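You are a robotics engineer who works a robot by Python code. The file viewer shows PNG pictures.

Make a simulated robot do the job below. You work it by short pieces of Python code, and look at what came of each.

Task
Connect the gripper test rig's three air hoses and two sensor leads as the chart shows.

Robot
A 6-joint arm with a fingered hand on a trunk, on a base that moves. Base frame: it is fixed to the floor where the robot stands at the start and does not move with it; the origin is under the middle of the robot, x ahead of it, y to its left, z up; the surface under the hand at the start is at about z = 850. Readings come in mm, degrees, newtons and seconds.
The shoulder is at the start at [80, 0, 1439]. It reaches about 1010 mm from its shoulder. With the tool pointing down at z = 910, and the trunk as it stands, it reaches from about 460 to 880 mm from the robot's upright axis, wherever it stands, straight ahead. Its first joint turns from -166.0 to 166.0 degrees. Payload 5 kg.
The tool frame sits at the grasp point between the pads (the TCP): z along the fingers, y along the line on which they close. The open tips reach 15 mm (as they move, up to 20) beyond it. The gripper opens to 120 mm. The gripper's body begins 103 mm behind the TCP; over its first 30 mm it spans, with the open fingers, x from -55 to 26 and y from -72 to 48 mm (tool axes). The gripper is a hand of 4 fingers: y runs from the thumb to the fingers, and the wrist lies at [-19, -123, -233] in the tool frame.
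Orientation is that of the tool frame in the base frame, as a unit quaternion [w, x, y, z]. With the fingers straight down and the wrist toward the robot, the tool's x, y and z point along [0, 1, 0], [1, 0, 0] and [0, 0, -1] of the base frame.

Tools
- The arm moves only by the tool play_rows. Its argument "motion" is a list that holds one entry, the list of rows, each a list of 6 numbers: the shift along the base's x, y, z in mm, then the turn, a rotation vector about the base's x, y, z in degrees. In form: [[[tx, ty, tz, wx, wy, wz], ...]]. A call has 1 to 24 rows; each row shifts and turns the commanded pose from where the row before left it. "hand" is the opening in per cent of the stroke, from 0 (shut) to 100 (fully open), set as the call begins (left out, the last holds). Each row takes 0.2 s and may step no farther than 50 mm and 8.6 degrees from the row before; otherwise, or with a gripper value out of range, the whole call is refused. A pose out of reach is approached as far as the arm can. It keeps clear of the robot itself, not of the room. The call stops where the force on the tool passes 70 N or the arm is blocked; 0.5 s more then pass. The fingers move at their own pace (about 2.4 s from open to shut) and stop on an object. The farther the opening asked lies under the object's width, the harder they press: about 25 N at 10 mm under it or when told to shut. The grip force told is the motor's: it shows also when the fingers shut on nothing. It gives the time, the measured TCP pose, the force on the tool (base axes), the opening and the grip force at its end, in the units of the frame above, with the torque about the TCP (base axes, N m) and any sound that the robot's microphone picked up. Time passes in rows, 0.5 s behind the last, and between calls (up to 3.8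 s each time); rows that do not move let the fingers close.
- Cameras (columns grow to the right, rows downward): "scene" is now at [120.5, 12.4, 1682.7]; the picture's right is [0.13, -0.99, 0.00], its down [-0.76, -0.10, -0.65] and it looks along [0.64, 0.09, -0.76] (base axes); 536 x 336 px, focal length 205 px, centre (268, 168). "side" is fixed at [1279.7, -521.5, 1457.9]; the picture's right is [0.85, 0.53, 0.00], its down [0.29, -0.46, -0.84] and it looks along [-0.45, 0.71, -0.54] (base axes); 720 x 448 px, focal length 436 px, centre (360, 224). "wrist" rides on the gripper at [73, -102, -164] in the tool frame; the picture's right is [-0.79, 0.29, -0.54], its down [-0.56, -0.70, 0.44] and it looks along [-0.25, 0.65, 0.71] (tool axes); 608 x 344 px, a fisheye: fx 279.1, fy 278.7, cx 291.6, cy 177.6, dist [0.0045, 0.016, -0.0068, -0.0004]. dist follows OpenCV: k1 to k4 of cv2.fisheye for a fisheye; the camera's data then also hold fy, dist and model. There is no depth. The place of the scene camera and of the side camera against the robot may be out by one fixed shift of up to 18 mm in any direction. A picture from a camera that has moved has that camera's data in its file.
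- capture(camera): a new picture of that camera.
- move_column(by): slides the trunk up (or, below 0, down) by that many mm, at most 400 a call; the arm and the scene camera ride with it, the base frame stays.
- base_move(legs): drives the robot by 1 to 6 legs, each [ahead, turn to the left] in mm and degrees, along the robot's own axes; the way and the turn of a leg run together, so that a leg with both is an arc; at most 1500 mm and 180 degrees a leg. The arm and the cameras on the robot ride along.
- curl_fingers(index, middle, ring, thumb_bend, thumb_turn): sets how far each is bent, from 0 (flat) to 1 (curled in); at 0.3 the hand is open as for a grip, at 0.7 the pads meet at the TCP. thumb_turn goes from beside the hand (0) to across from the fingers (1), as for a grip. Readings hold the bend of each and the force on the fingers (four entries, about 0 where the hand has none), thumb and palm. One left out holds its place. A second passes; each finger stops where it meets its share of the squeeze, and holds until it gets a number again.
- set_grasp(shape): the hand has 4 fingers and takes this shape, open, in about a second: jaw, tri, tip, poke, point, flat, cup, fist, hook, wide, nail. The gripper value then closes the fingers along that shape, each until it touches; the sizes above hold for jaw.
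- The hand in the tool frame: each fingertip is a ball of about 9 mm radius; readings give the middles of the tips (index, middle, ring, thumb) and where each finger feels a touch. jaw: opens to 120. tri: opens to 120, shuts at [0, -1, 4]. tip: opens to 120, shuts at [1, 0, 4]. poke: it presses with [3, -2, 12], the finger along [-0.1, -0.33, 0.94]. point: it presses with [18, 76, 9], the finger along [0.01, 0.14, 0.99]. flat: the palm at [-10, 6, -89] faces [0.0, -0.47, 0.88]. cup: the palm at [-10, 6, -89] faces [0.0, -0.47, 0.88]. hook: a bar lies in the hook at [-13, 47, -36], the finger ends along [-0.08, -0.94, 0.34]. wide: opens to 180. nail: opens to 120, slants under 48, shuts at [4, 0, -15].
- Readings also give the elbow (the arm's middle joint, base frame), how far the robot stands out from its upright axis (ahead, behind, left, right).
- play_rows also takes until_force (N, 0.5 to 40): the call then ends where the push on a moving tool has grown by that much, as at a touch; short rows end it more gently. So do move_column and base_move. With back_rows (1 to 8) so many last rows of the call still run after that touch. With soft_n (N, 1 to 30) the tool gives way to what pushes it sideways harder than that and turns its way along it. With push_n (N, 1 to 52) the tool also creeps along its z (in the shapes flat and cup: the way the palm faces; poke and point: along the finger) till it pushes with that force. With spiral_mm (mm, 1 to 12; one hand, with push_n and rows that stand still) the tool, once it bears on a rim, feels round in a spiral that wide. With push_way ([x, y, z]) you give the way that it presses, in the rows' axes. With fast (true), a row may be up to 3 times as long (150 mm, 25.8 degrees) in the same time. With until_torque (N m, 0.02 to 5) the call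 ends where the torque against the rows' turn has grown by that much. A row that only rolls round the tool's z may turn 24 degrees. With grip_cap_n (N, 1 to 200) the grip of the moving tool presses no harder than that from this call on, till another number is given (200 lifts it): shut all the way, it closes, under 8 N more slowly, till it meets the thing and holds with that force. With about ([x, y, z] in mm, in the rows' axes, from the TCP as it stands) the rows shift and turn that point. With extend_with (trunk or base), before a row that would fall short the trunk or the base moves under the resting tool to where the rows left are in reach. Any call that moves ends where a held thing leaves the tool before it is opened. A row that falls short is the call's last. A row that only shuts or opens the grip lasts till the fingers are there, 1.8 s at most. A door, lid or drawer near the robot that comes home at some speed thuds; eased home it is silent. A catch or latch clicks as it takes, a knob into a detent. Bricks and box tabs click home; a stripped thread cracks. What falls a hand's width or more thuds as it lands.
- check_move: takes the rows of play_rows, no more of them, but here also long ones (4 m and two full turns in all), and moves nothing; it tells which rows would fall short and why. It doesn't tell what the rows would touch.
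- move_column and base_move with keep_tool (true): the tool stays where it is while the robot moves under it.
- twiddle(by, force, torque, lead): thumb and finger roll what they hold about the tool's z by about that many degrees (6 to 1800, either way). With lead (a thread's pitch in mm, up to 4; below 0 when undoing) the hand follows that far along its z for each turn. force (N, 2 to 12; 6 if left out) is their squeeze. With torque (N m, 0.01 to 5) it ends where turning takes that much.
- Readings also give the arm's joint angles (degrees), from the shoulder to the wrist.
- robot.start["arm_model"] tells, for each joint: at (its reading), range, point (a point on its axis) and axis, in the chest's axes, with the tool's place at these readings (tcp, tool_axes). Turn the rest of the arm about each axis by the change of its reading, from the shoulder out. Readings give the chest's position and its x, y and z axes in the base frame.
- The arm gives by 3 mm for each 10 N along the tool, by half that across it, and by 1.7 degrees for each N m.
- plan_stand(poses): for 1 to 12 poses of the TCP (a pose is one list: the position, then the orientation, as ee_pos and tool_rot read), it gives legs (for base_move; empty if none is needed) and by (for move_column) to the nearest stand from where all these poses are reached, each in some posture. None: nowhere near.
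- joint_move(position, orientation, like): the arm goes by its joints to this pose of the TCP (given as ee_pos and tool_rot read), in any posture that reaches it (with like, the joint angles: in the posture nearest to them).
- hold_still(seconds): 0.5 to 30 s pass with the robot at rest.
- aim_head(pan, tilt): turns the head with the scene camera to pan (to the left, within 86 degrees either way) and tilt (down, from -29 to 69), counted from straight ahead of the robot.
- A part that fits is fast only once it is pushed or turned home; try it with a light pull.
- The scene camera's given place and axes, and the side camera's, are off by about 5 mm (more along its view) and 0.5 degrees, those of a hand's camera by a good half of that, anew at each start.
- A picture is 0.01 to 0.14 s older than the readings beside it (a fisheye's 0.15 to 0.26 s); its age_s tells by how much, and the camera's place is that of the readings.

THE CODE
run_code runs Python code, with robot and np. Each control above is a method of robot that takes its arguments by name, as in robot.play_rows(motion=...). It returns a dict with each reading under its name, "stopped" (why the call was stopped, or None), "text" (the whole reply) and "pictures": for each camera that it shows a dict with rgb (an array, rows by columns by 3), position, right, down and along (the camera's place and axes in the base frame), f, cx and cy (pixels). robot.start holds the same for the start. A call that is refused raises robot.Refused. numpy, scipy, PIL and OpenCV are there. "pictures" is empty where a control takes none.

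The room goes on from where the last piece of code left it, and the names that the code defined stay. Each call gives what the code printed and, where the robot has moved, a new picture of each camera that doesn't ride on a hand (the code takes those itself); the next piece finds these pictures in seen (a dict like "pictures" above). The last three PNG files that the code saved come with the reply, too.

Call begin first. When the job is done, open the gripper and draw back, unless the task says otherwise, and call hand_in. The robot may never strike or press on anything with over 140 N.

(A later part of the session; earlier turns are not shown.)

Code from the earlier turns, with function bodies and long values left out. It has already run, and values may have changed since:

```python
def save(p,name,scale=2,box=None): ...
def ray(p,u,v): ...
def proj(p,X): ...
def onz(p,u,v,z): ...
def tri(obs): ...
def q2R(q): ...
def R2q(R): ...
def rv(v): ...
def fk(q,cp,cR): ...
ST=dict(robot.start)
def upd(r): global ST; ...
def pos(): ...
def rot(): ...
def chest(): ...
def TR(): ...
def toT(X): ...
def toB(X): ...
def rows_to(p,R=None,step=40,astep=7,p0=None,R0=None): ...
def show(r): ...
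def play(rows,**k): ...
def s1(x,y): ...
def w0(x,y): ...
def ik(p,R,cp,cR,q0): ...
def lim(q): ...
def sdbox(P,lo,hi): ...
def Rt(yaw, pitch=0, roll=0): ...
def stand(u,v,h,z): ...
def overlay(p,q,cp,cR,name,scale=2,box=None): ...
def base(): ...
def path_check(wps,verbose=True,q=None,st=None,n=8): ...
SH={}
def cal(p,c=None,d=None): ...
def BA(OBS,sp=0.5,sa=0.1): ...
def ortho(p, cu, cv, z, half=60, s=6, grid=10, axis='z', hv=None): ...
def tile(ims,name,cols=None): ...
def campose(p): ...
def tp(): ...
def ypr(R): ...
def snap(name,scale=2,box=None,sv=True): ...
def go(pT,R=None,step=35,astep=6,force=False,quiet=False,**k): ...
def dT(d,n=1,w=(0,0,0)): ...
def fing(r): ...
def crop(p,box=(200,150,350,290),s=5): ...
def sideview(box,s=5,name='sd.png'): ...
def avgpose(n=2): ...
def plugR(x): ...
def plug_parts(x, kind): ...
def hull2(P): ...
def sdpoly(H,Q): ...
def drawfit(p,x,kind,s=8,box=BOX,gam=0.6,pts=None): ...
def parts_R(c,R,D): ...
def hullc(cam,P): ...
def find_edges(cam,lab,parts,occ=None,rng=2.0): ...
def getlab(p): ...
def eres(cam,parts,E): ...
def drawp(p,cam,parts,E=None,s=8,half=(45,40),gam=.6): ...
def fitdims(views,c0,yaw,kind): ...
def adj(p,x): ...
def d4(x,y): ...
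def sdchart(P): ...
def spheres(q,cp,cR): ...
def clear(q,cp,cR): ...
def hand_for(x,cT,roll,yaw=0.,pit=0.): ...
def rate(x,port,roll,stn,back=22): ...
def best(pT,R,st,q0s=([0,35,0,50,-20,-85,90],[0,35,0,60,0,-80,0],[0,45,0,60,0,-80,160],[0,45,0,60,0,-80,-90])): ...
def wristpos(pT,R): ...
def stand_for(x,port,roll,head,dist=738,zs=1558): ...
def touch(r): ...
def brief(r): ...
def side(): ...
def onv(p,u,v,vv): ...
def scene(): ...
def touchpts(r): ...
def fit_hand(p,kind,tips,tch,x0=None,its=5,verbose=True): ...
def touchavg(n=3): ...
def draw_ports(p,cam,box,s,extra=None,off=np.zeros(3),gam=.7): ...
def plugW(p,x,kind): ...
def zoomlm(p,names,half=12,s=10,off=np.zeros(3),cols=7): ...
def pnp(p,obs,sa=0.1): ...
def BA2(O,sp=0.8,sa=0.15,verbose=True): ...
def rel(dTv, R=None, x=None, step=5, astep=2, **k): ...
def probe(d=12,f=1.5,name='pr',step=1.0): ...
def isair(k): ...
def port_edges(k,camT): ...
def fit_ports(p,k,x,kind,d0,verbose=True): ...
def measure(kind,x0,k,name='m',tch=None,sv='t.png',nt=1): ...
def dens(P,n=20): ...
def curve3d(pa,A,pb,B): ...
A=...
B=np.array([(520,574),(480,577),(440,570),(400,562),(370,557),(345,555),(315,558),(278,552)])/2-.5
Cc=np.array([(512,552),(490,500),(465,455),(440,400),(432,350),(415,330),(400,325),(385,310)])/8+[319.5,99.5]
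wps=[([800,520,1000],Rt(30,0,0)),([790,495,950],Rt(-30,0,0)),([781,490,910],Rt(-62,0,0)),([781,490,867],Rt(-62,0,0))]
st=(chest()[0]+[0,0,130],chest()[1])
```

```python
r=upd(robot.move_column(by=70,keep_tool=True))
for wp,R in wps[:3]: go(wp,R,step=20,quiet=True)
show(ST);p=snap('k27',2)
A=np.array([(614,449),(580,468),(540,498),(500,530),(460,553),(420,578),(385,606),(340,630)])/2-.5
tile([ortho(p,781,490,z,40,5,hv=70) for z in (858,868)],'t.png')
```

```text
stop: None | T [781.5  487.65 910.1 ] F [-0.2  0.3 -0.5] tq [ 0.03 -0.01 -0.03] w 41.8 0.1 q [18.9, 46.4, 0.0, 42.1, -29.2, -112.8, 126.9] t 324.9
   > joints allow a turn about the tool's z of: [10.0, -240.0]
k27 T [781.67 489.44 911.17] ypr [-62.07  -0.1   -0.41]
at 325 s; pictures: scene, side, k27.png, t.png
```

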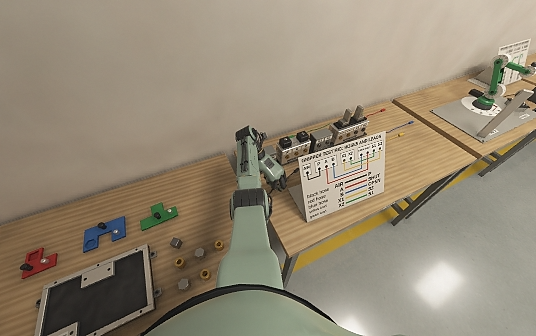

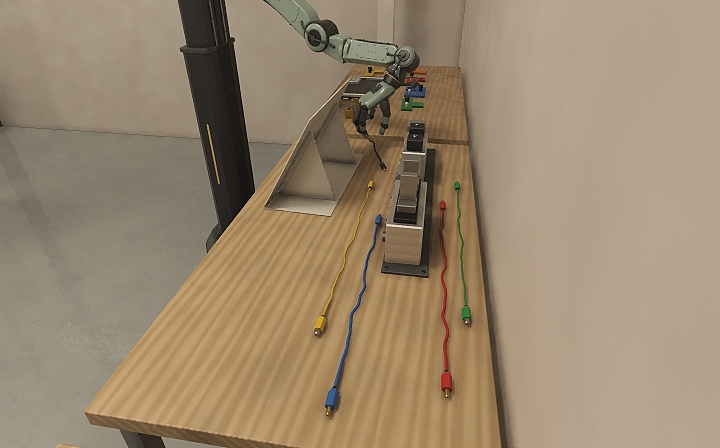

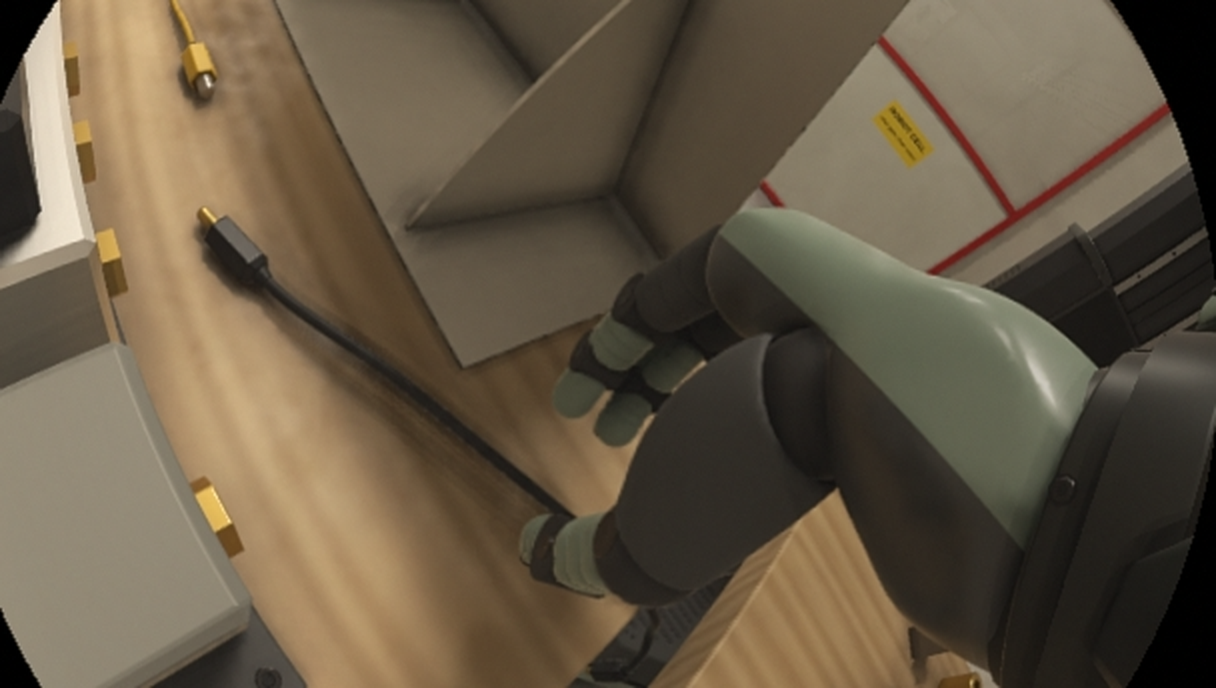

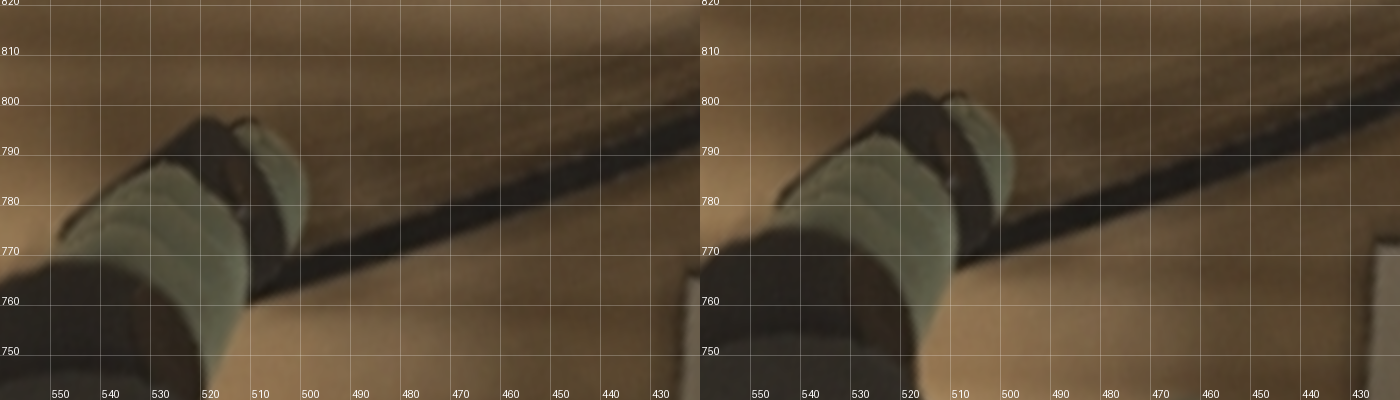

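```python
r=go([780.5,490,869],Rt(-64),step=8)
r=play([[0]*6]*9,hand=0,grip_cap_n=12);show(r);fing(r)
p=snap('k28',sv=False)
tile([crop(p,(180,130,360,300),5)],'t.png')
```

```text
stop: None | T [778.89 487.87 868.4 ] F [-0.96  0.29  0.6 ] tq [-0.02  0.03  0.02] w 41.8 0.1 q [19.3, 49.2, 0.0, 29.6, -26.7, -104.4, 132.9] t 327.1
   > joints allow a turn about the tool's z of: [0.0, -230.0]
stop: None | T [779.07 487.79 868.2 ] F [-0.38  0.91  0.4 ] tq [ 0.    0.06 -0.02] w 0.1 12.6 q [19.3, 49.3, 0.0, 29.4, -26.7, -104.2, 132.9] t 330.4
   > mean force: [-0.05, -0.04, -0.23]
   > joints allow a turn about the tool's z of: [0.0, -230.0]
   tips [[10.8, 0.6, 3.9], [-11.0, 0.8, 3.9], [-33.0, -4.6, -77.1], [-0.3, -7.1, 3.5]] ff [0.0, 0.1, 0.0, 0.0, 0.1, 0.0] bend [0.71, 0.71, 1.0, 0.7, 1.0]
k28 T [780.8  489.58 868.59] ypr [-63.49  -0.17   0.09]
at 331 s; pictures: scene, side, t.png
```

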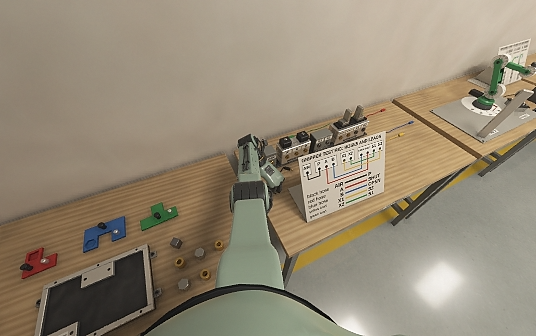

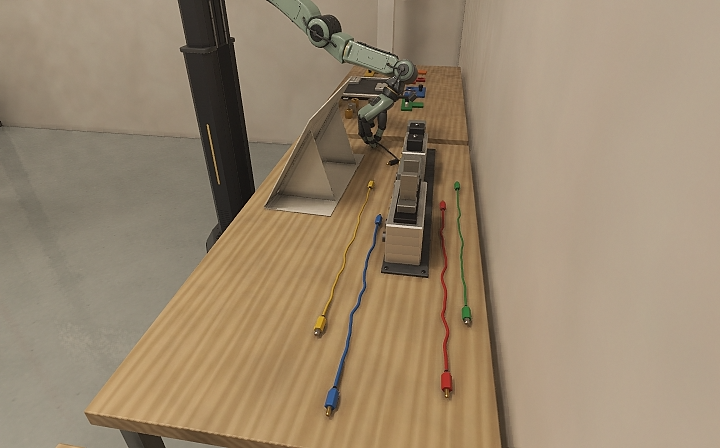

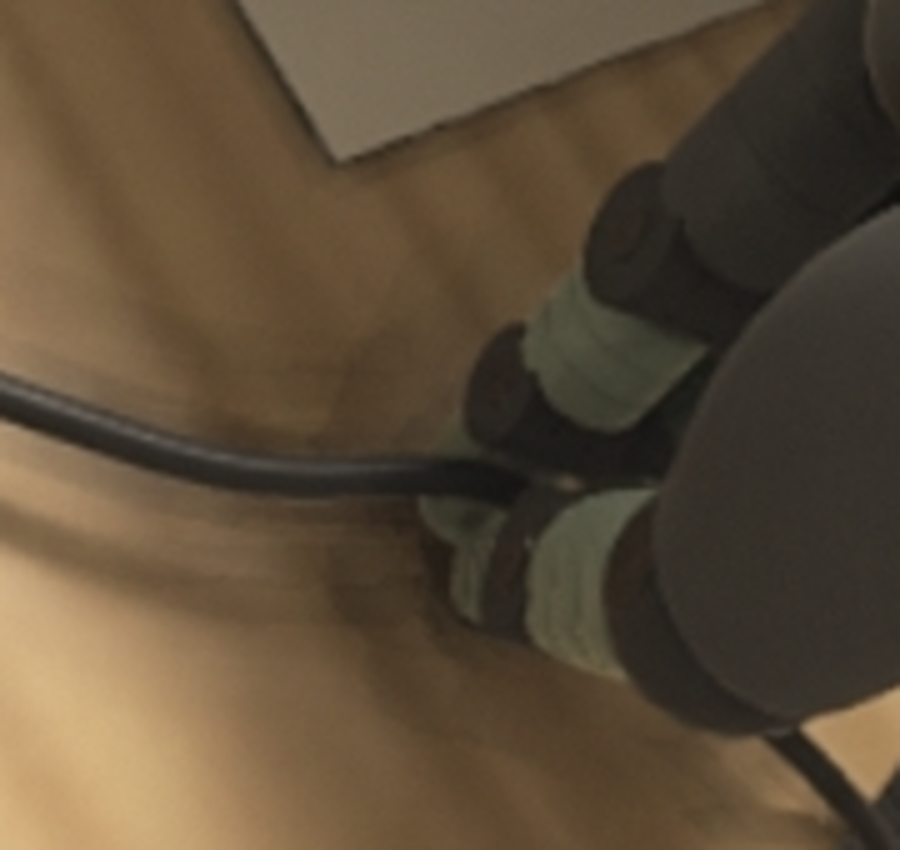

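```python
r=go([800,480,940],Rt(-50,0,-5),step=8,astep=2);a=crop(side(),(320,70,440,200),5)
r=go([805,485,1010],Rt(-25,0,-12),step=8,astep=3);b=crop(side(),(320,70,440,200),5)
tile([a,b],'sd.png');p=snap('k29',2)
save(scene(),'s.png',6,(200,110,340,250))
```

```text
stop: None | T [798.58 477.66 939.1 ] F [-0.62 -0.18  0.  ] tq [-0.03 -0.03  0.02] w 0.1 12.4 q [17.0, 47.8, 0.0, 42.4, -37.0, -111.6, 115.2] t 333.3
   > joints allow a turn about the tool's z of: [10.0, -220.0]
stop: None | T [ 804.58  482.75 1009.3 ] F [ 1.02 -0.42 -1.2 ] tq [-0.02 -0.01 -0.02] w 0.1 12.2 q [12.6, 37.5, 0.0, 70.7, -52.1, -110.4, 83.5] t 336.3
   > joints allow a turn about the tool's z of: [10.0, -190.0]
k29 T [ 804.06  485.6  1009.74] ypr [-25.13  -0.07 -11.99]
at 339 s; pictures: scene, side, sd.png, k29.png, s.png
```

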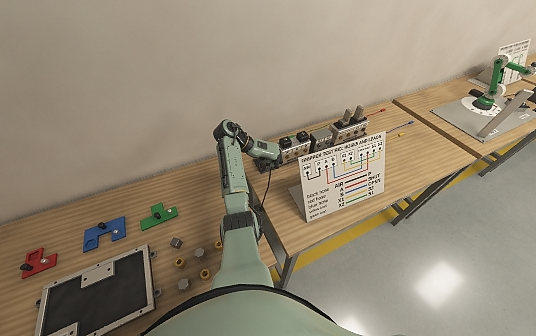

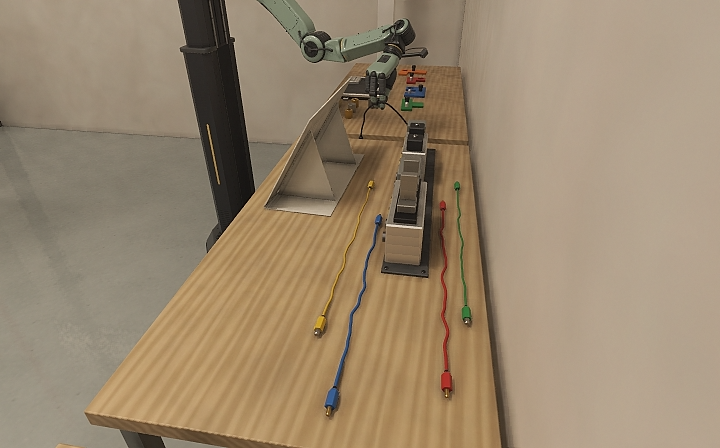

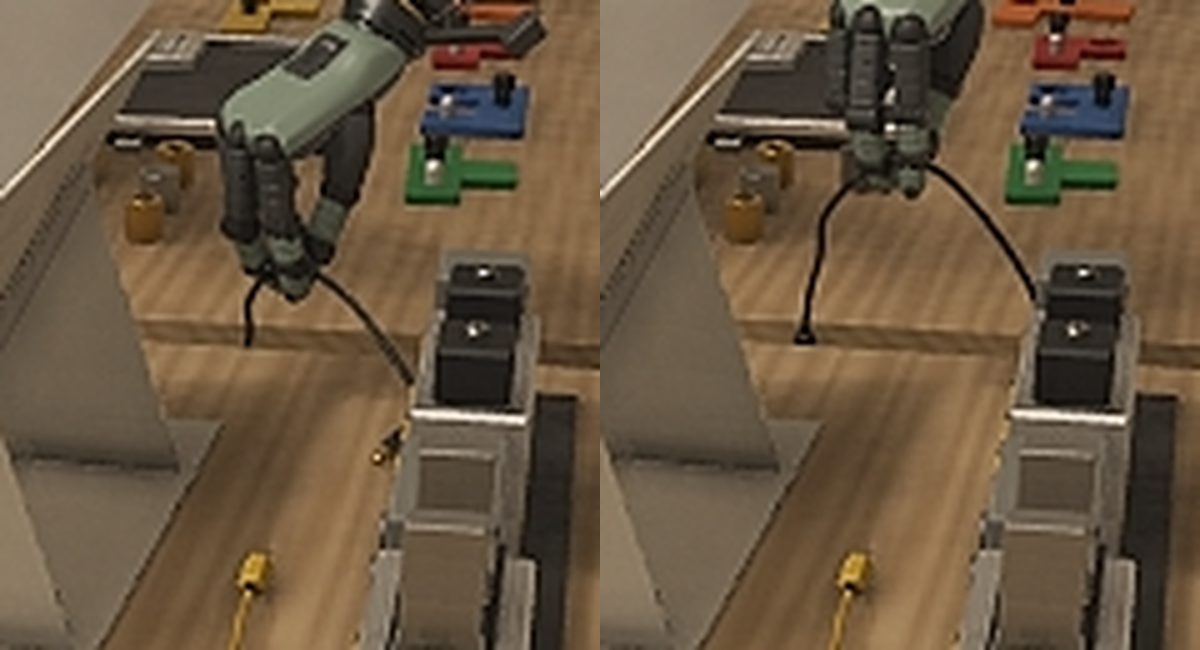

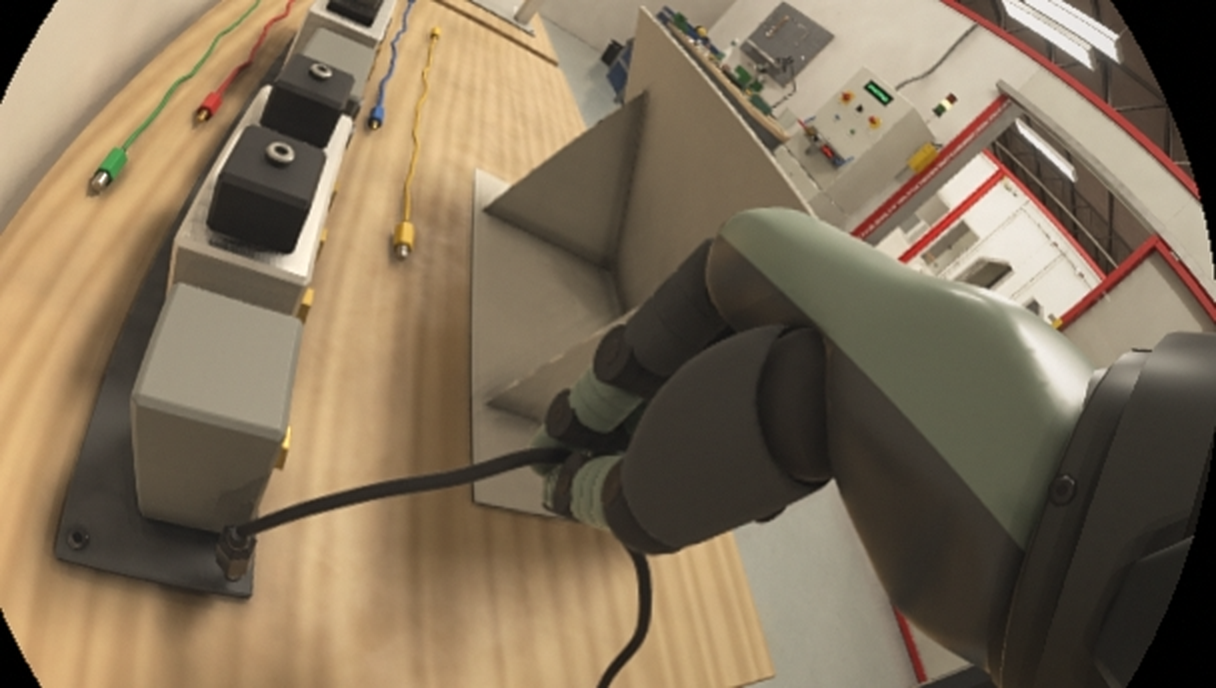

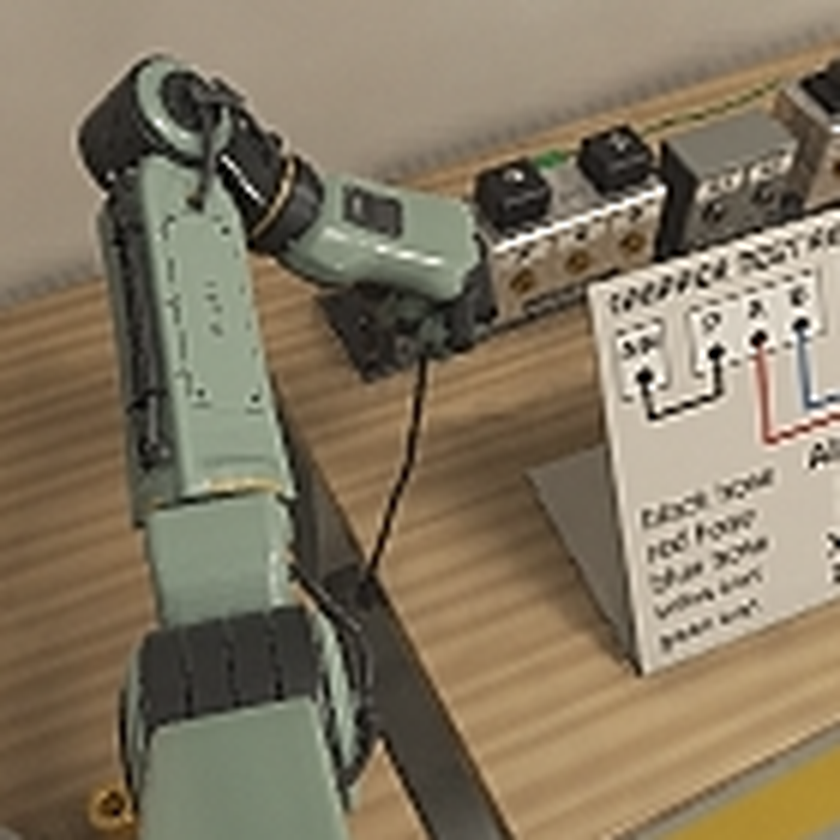

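```python
r=go([790,500,1100],Rt(-10,0,-20),step=8,astep=3)
r=go([770,500,1130],Rt(0,0,-22),step=8,astep=3)
r=upd(robot.hold_still(seconds=2))
sideview((310,30,440,170),7);p=snap('k30',2)
save(scene(),'s.png',6,(200,110,340,250))
```

```text
stop: None | T [ 791.02  497.03 1099.8 ] F [-0.61  0.36 -0.8 ] tq [-0.01 -0.01 -0.03] w 0.1 11.9 q [9.0, 32.1, 0.0, 91.9, -61.7, -107.9, 60.8] t 342.8
   > joints allow a turn about the tool's z of: [10.0, -140.0]
stop: None | T [ 768.16  499.35 1130.9 ] F [-0.66  0.49 -0.1 ] tq [-0.03 -0.01  0.01] w 0.1 12.6 q [9.1, 27.1, 0.0, 105.6, -60.7, -103.8, 48.1] t 344.6
   > joints allow a turn about the tool's z of: [20.0, -120.0]
k30 T [ 767.93  499.95 1130.61] ypr [  0.07   0.35 -22.28]
at 348 s; pictures: scene, side, sd.png, k30.png, s.png
```

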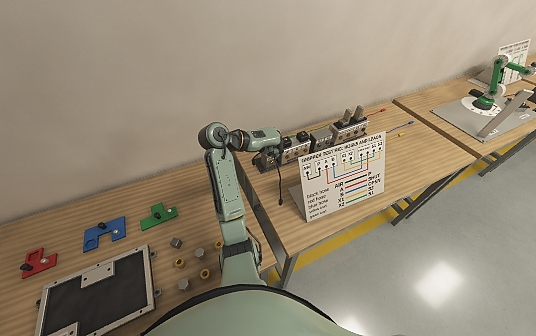

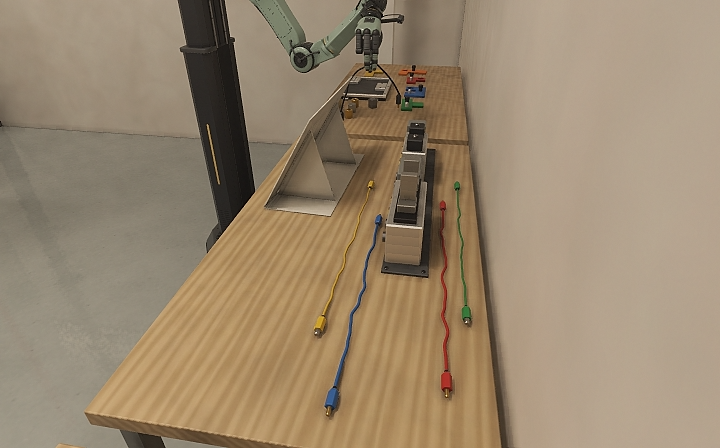

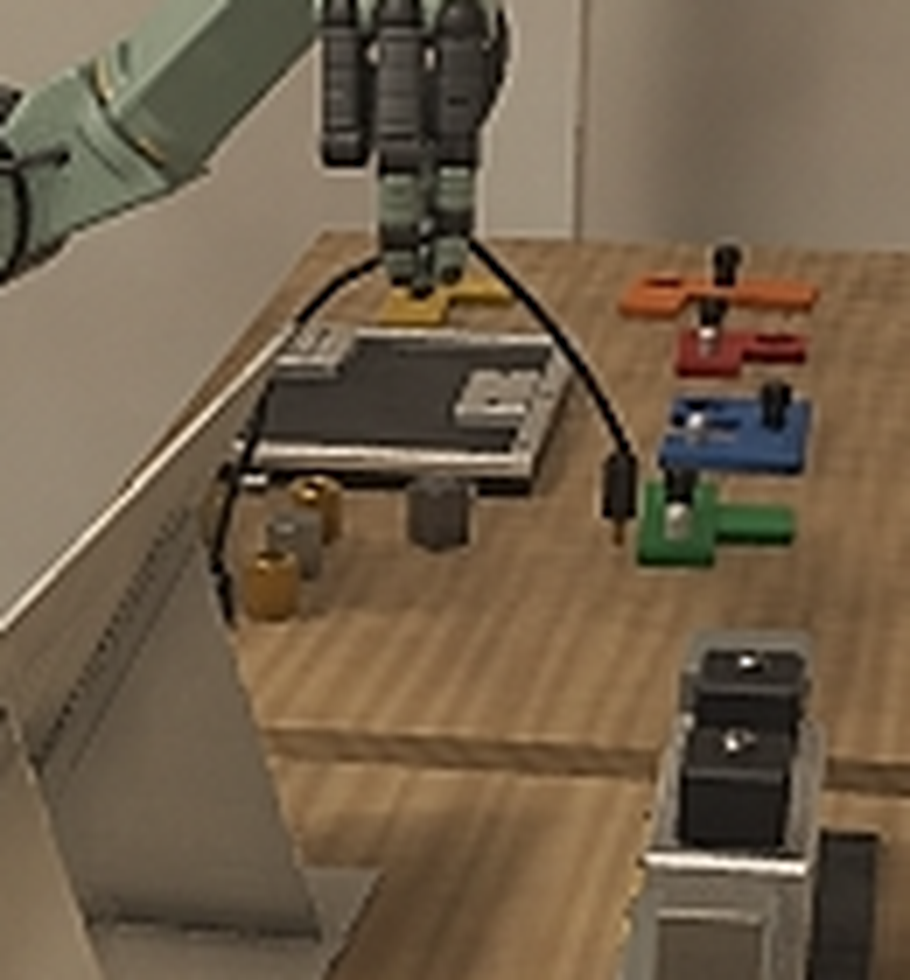

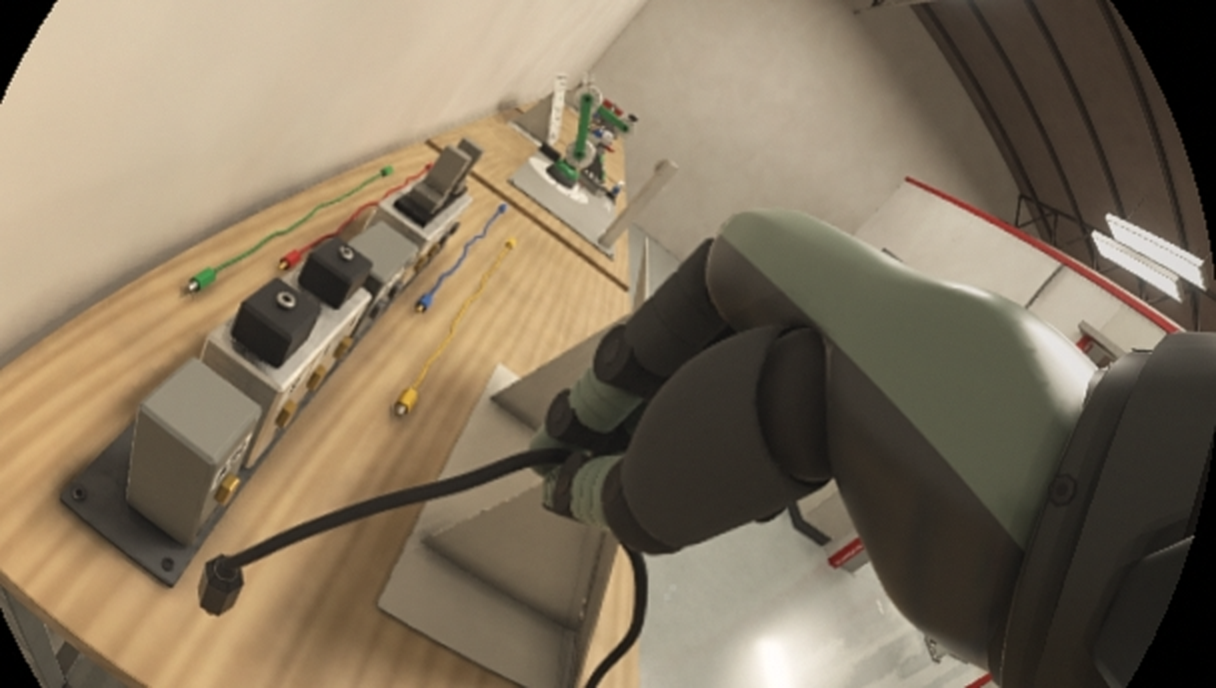

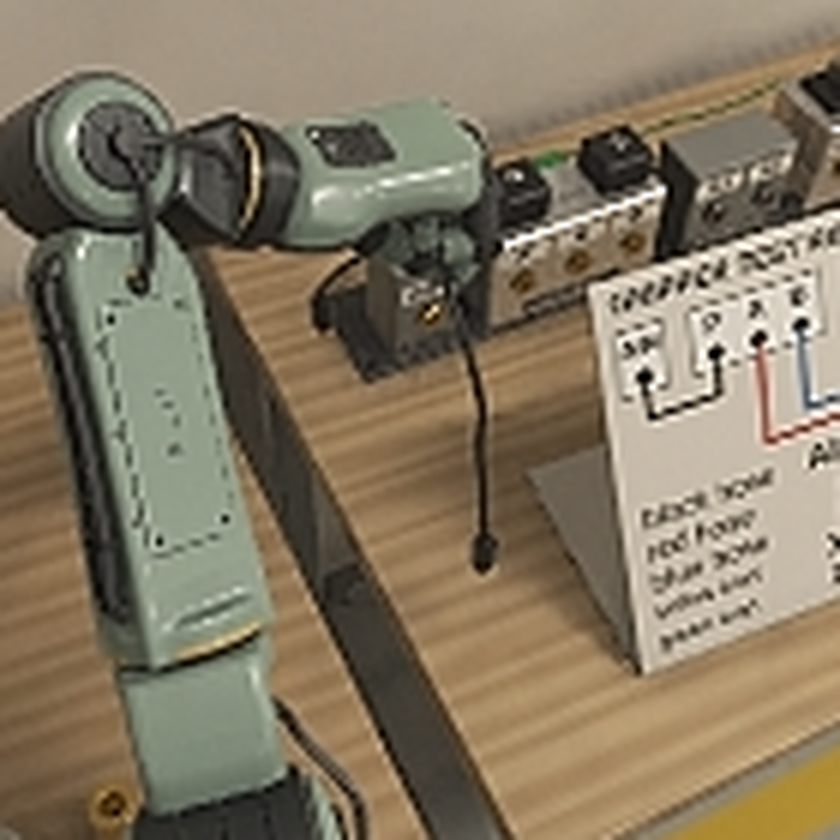

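```python
sd=side();sc=scene()
print(toT(tri([(sd,310+620/7-.5,30+485/7-.5),(cal(SH['k30']),221/2-.5,585/2-.5)])[0]))
print(toT(tri([(sd,310+222/7-.5,30+600/7-.5),(sc,200+484/6-.5,110+552/6-.5)])[0]))
path_check([([830,480,1110],Rt(-10,0,-20)),([830,480,1020],Rt(-10,0,-12)),([770,490,930],Rt(-5,0,-5)),([670,500,875],Rt(0,0,0))])
```

```text
[ 860.91  551.16 1012.08]
[663.48 512.7  954.58]
  wp [ 830  480 1110] q [10, 38, 0, 82, -60, -105, 64] lim 9.5 err 0.0 {'chart': (72, 'curled'), 'wall': (180, 'cam'), 'table': (192, 'upper'), 'rig': (170, 'thumb'), 'next': (1191, 'index')}
  wp [ 830  480 1020] q [12, 35, 0, 76, -50, -102, 72] lim 9.5 err 0.0 {'chart': (49, 'curled'), 'wall': (180, 'cam'), 'table': (177, 'thumb'), 'rig': (102, 'thumb'), 'next': (1182, 'index')}
  wp [770 490 930] q [16, 22, 0, 86, -41, -96, 69] lim 9.5 err 0.0 {'chart': (12, 'curled'), 'wall': (180, 'cam'), 'table': (92, 'thumb'), 'rig': (98, 'index'), 'next': (1182, 'index')}
  wp [670 500 875] q [22, 7, 0, 100, -34, -91, 62] lim 9.5 err 0.0 {'chart': (0, 'index'), 'wall': (180, 'cam'), 'table': (40, 'index'), 'rig': (98, 'index'), 'next': (1182, 'index')}
at 348 s; pictures: none, as the robot has not moved
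```

```python
r=go([805,478,1080],Rt(-10,0,-18),step=8,quiet=True)
r=go([805,478,995],Rt(-10,0,-12),step=7,quiet=True);a=crop(side(),(310,70,440,190),4)
r=go([770,490,950],Rt(-10,0,-8),step=7,quiet=True);b=crop(side(),(310,70,440,190),4)
r=go([720,505,900],Rt(-12,0,-4),step=7,quiet=True);c_=crop(side(),(310,70,440,190),4)
tile([a,b,c_],'sd.png');p=snap('k31',2)
save(scene(),'s.png',6,(200,120,340,260))
```

```text
k31 T [717.45 505.86 897.54] ypr [-12.27  -0.13  -4.09]
at 361 s; pictures: scene, side, sd.png, k31.png, s.png
```

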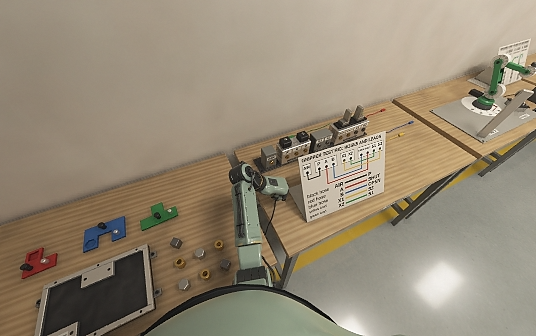

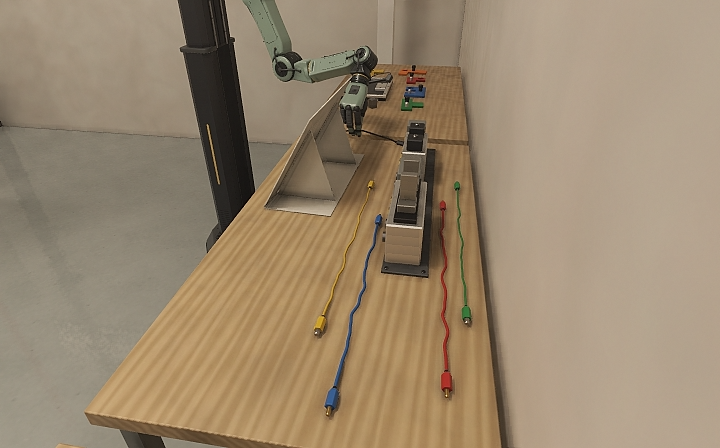

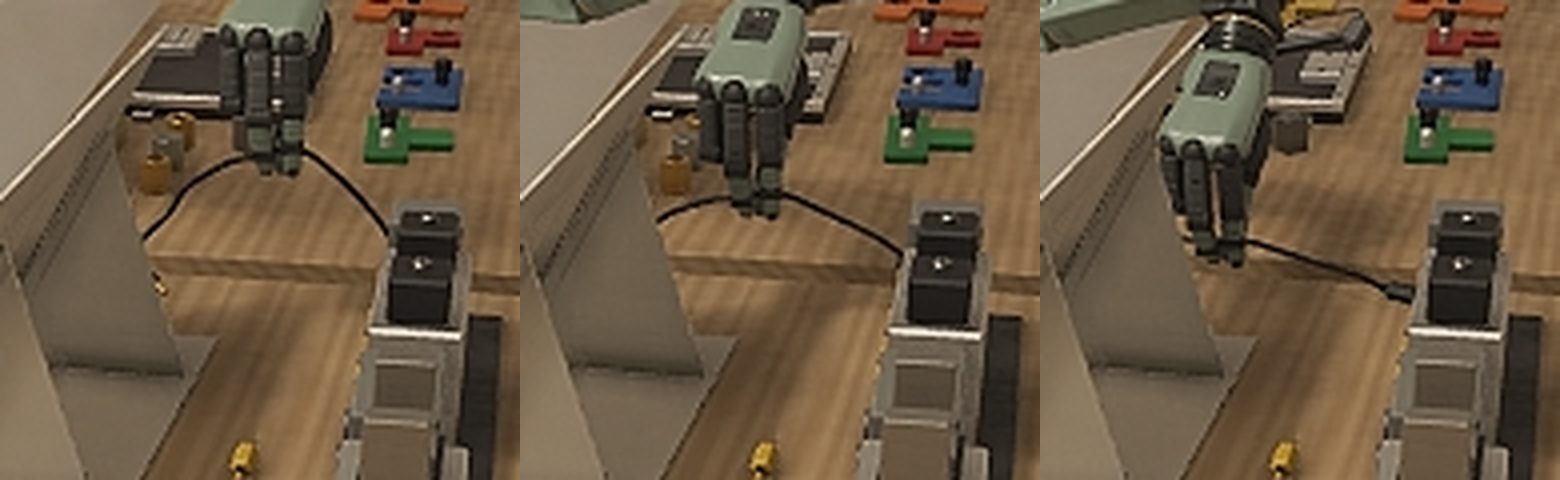

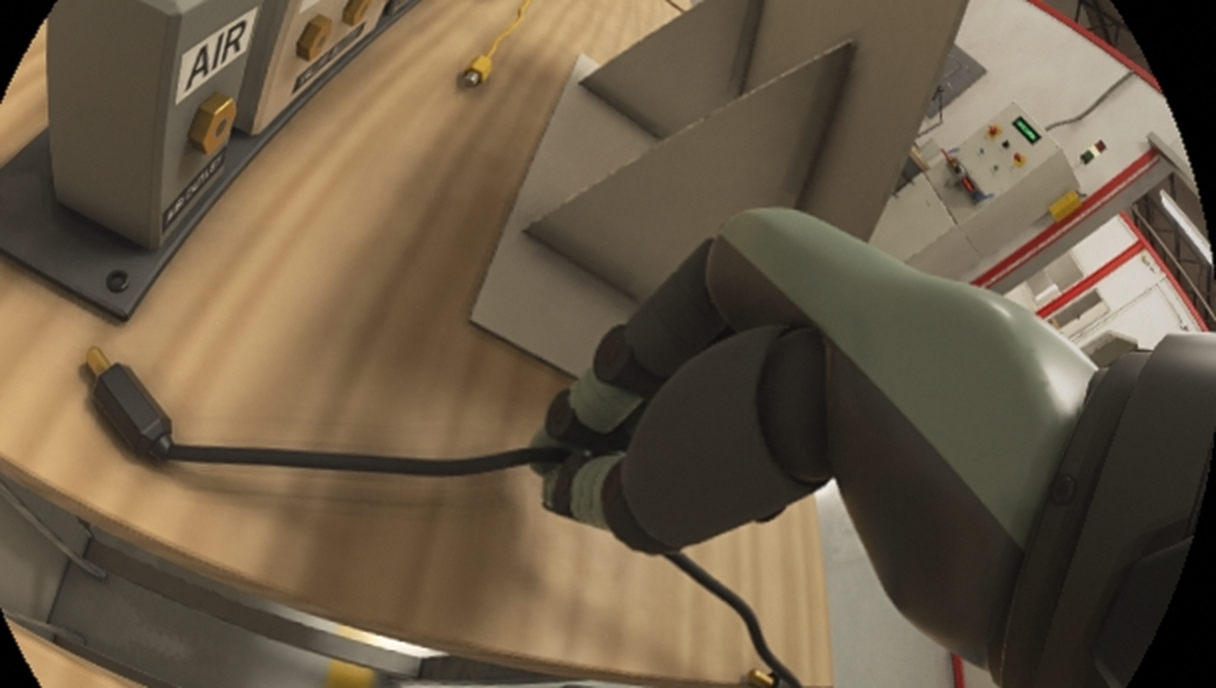

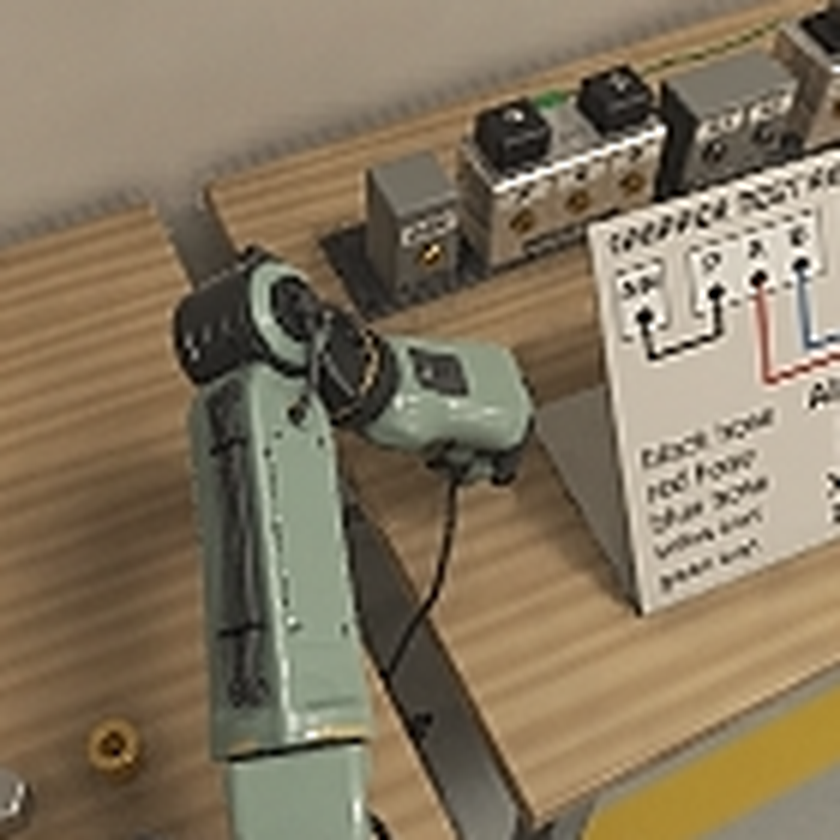

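```python
r=go([760,490,980],Rt(0,0,-6),step=7,quiet=True)
r=go([790,470,1060],Rt(5,0,-12),step=7,quiet=True)
a=crop(scene(),(200,120,340,260),5)
r=play([[0]*6]*5,hand=2);show(r);fing(r)
r=upd(robot.hold_still(seconds=1))
b=crop(scene(),(200,120,340,260),5)
tile([a,b],'s.png');p=snap('k32',2);sideview((310,50,440,190),6)
```

```text
stop: None | T [ 790.16  468.05 1060.1 ] F [-1.05  0.33 -0.5 ] tq [-0.   -0.01  0.04] w 4.2 0.1 q [16.2, 26.8, 0.0, 98.5, -45.3, -98.5, 50.2] t 372.7
   > mean force: [0.15, 0.09, -0.36]
   > joints allow a turn about the tool's z of: [30.0, -140.0]
   tips [[11.1, 10.8, 5.6], [-11.0, 11.6, 5.3], [-33.2, -8.6, -65.7], [-0.3, -12.1, 2.6]] ff [0.0, 0.1, 0.0, 0.1, 0.1, 0.0] bend [0.69, 0.69, 0.95, 0.68, 1.0]
k32 T [ 790.81  468.74 1059.97] ypr [  4.8   -0.2  -12.21]
at 377 s; pictures: scene, side, s.png, k32.png, sd.png
```

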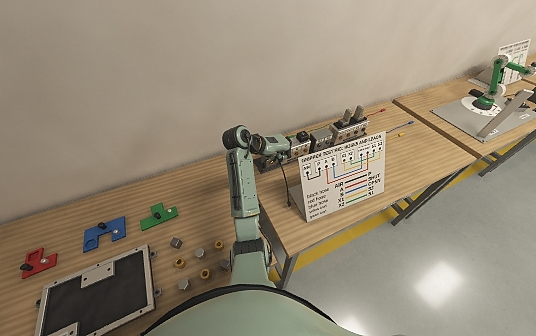

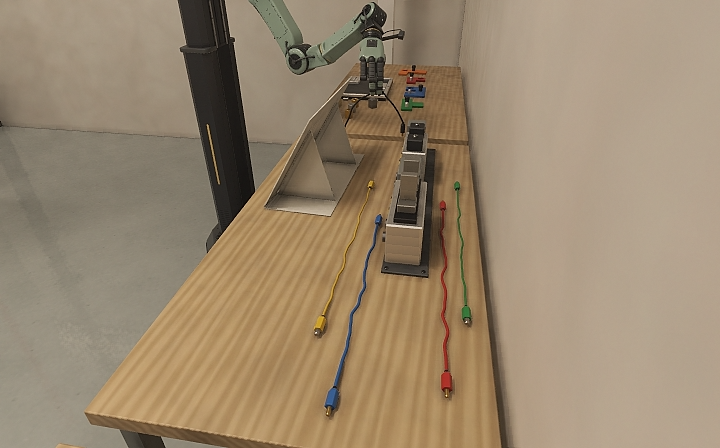

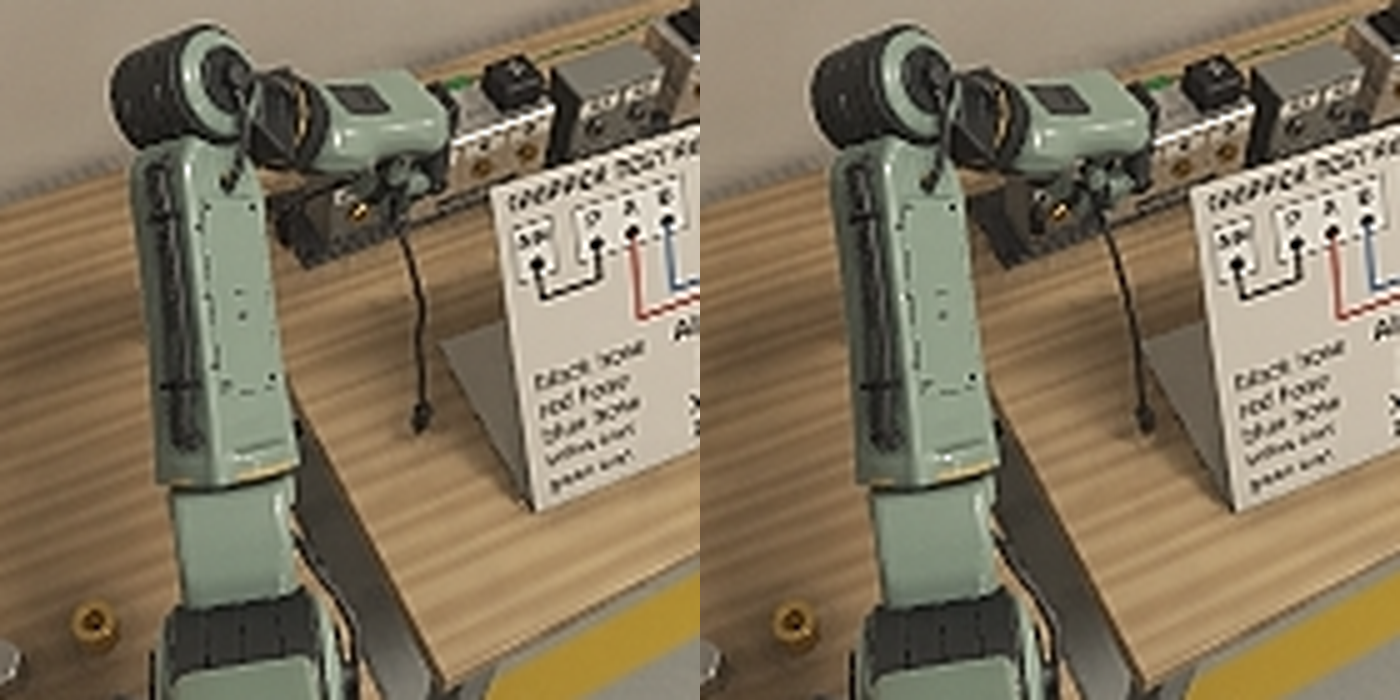

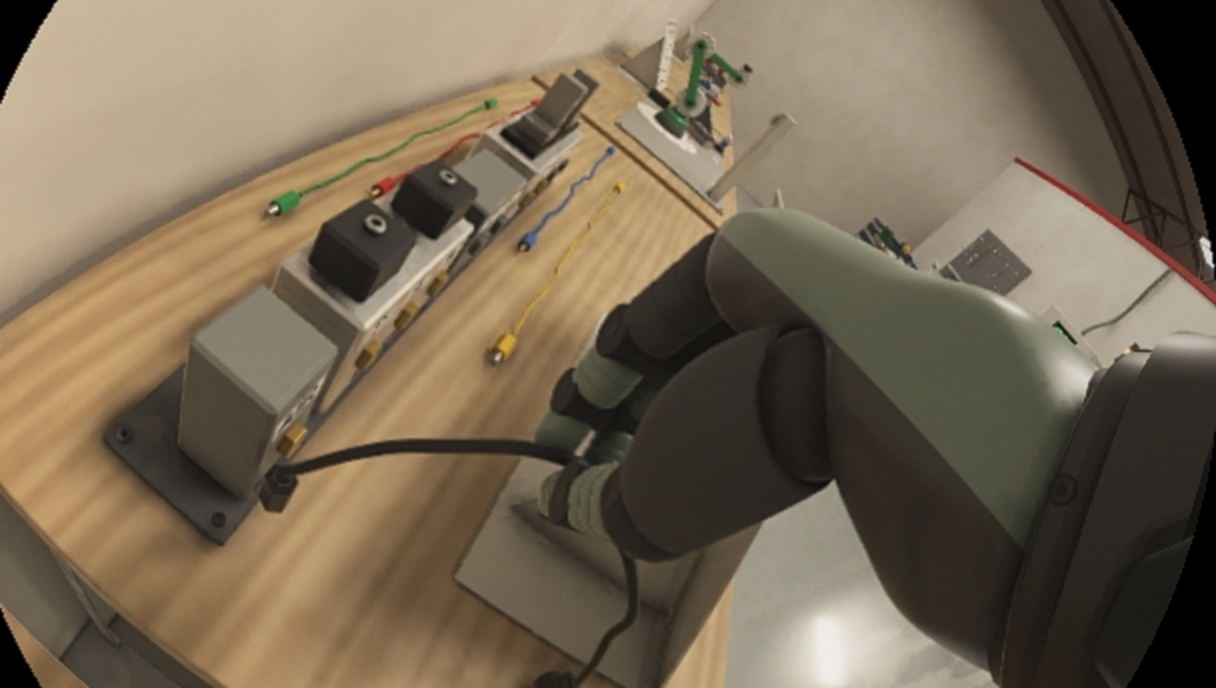

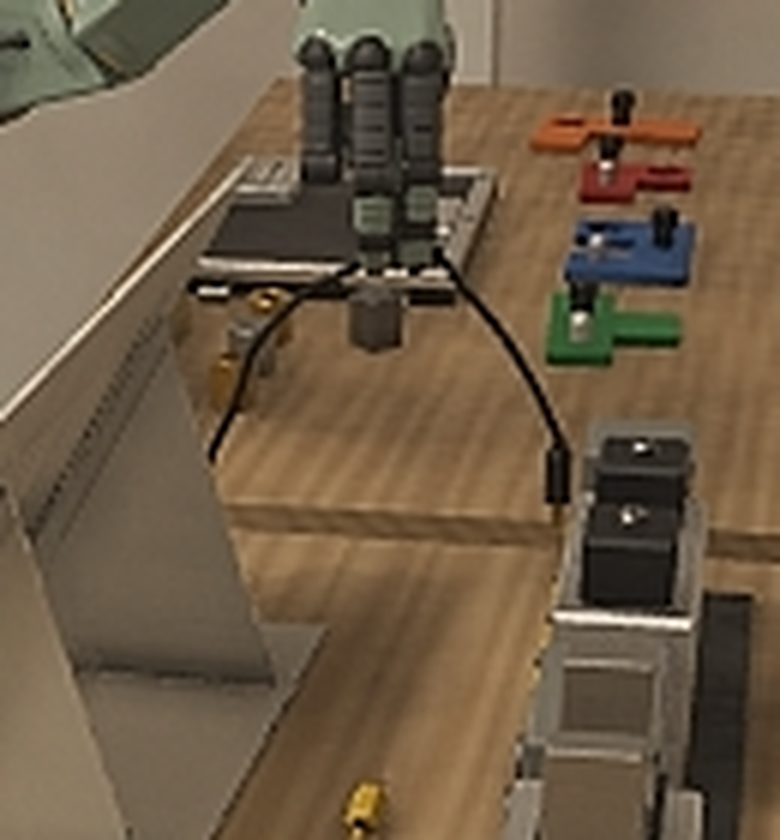

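```python
r=go([790,497,1060],Rt(-6,0,-10),step=5,astep=2,quiet=True)
r=go([790,497,985],Rt(-6,0,-8),step=7,quiet=True);a=crop(scene(),(200,120,340,260),4)
r=go([760,498,935],Rt(-6,0,-5),step=7,quiet=True);b=crop(scene(),(200,120,340,260),4)
r=go([715,502,890],Rt(-6,0,-2),step=7,quiet=True);c_=crop(scene(),(200,120,340,260),4)
tile([a,b,c_],'s.png');p=snap('k33',2)
```

```text
k33 T [714.71 498.58 890.56] ypr [-6.04 -0.16 -2.09]
at 386 s; pictures: scene, side, s.png, k33.png
```

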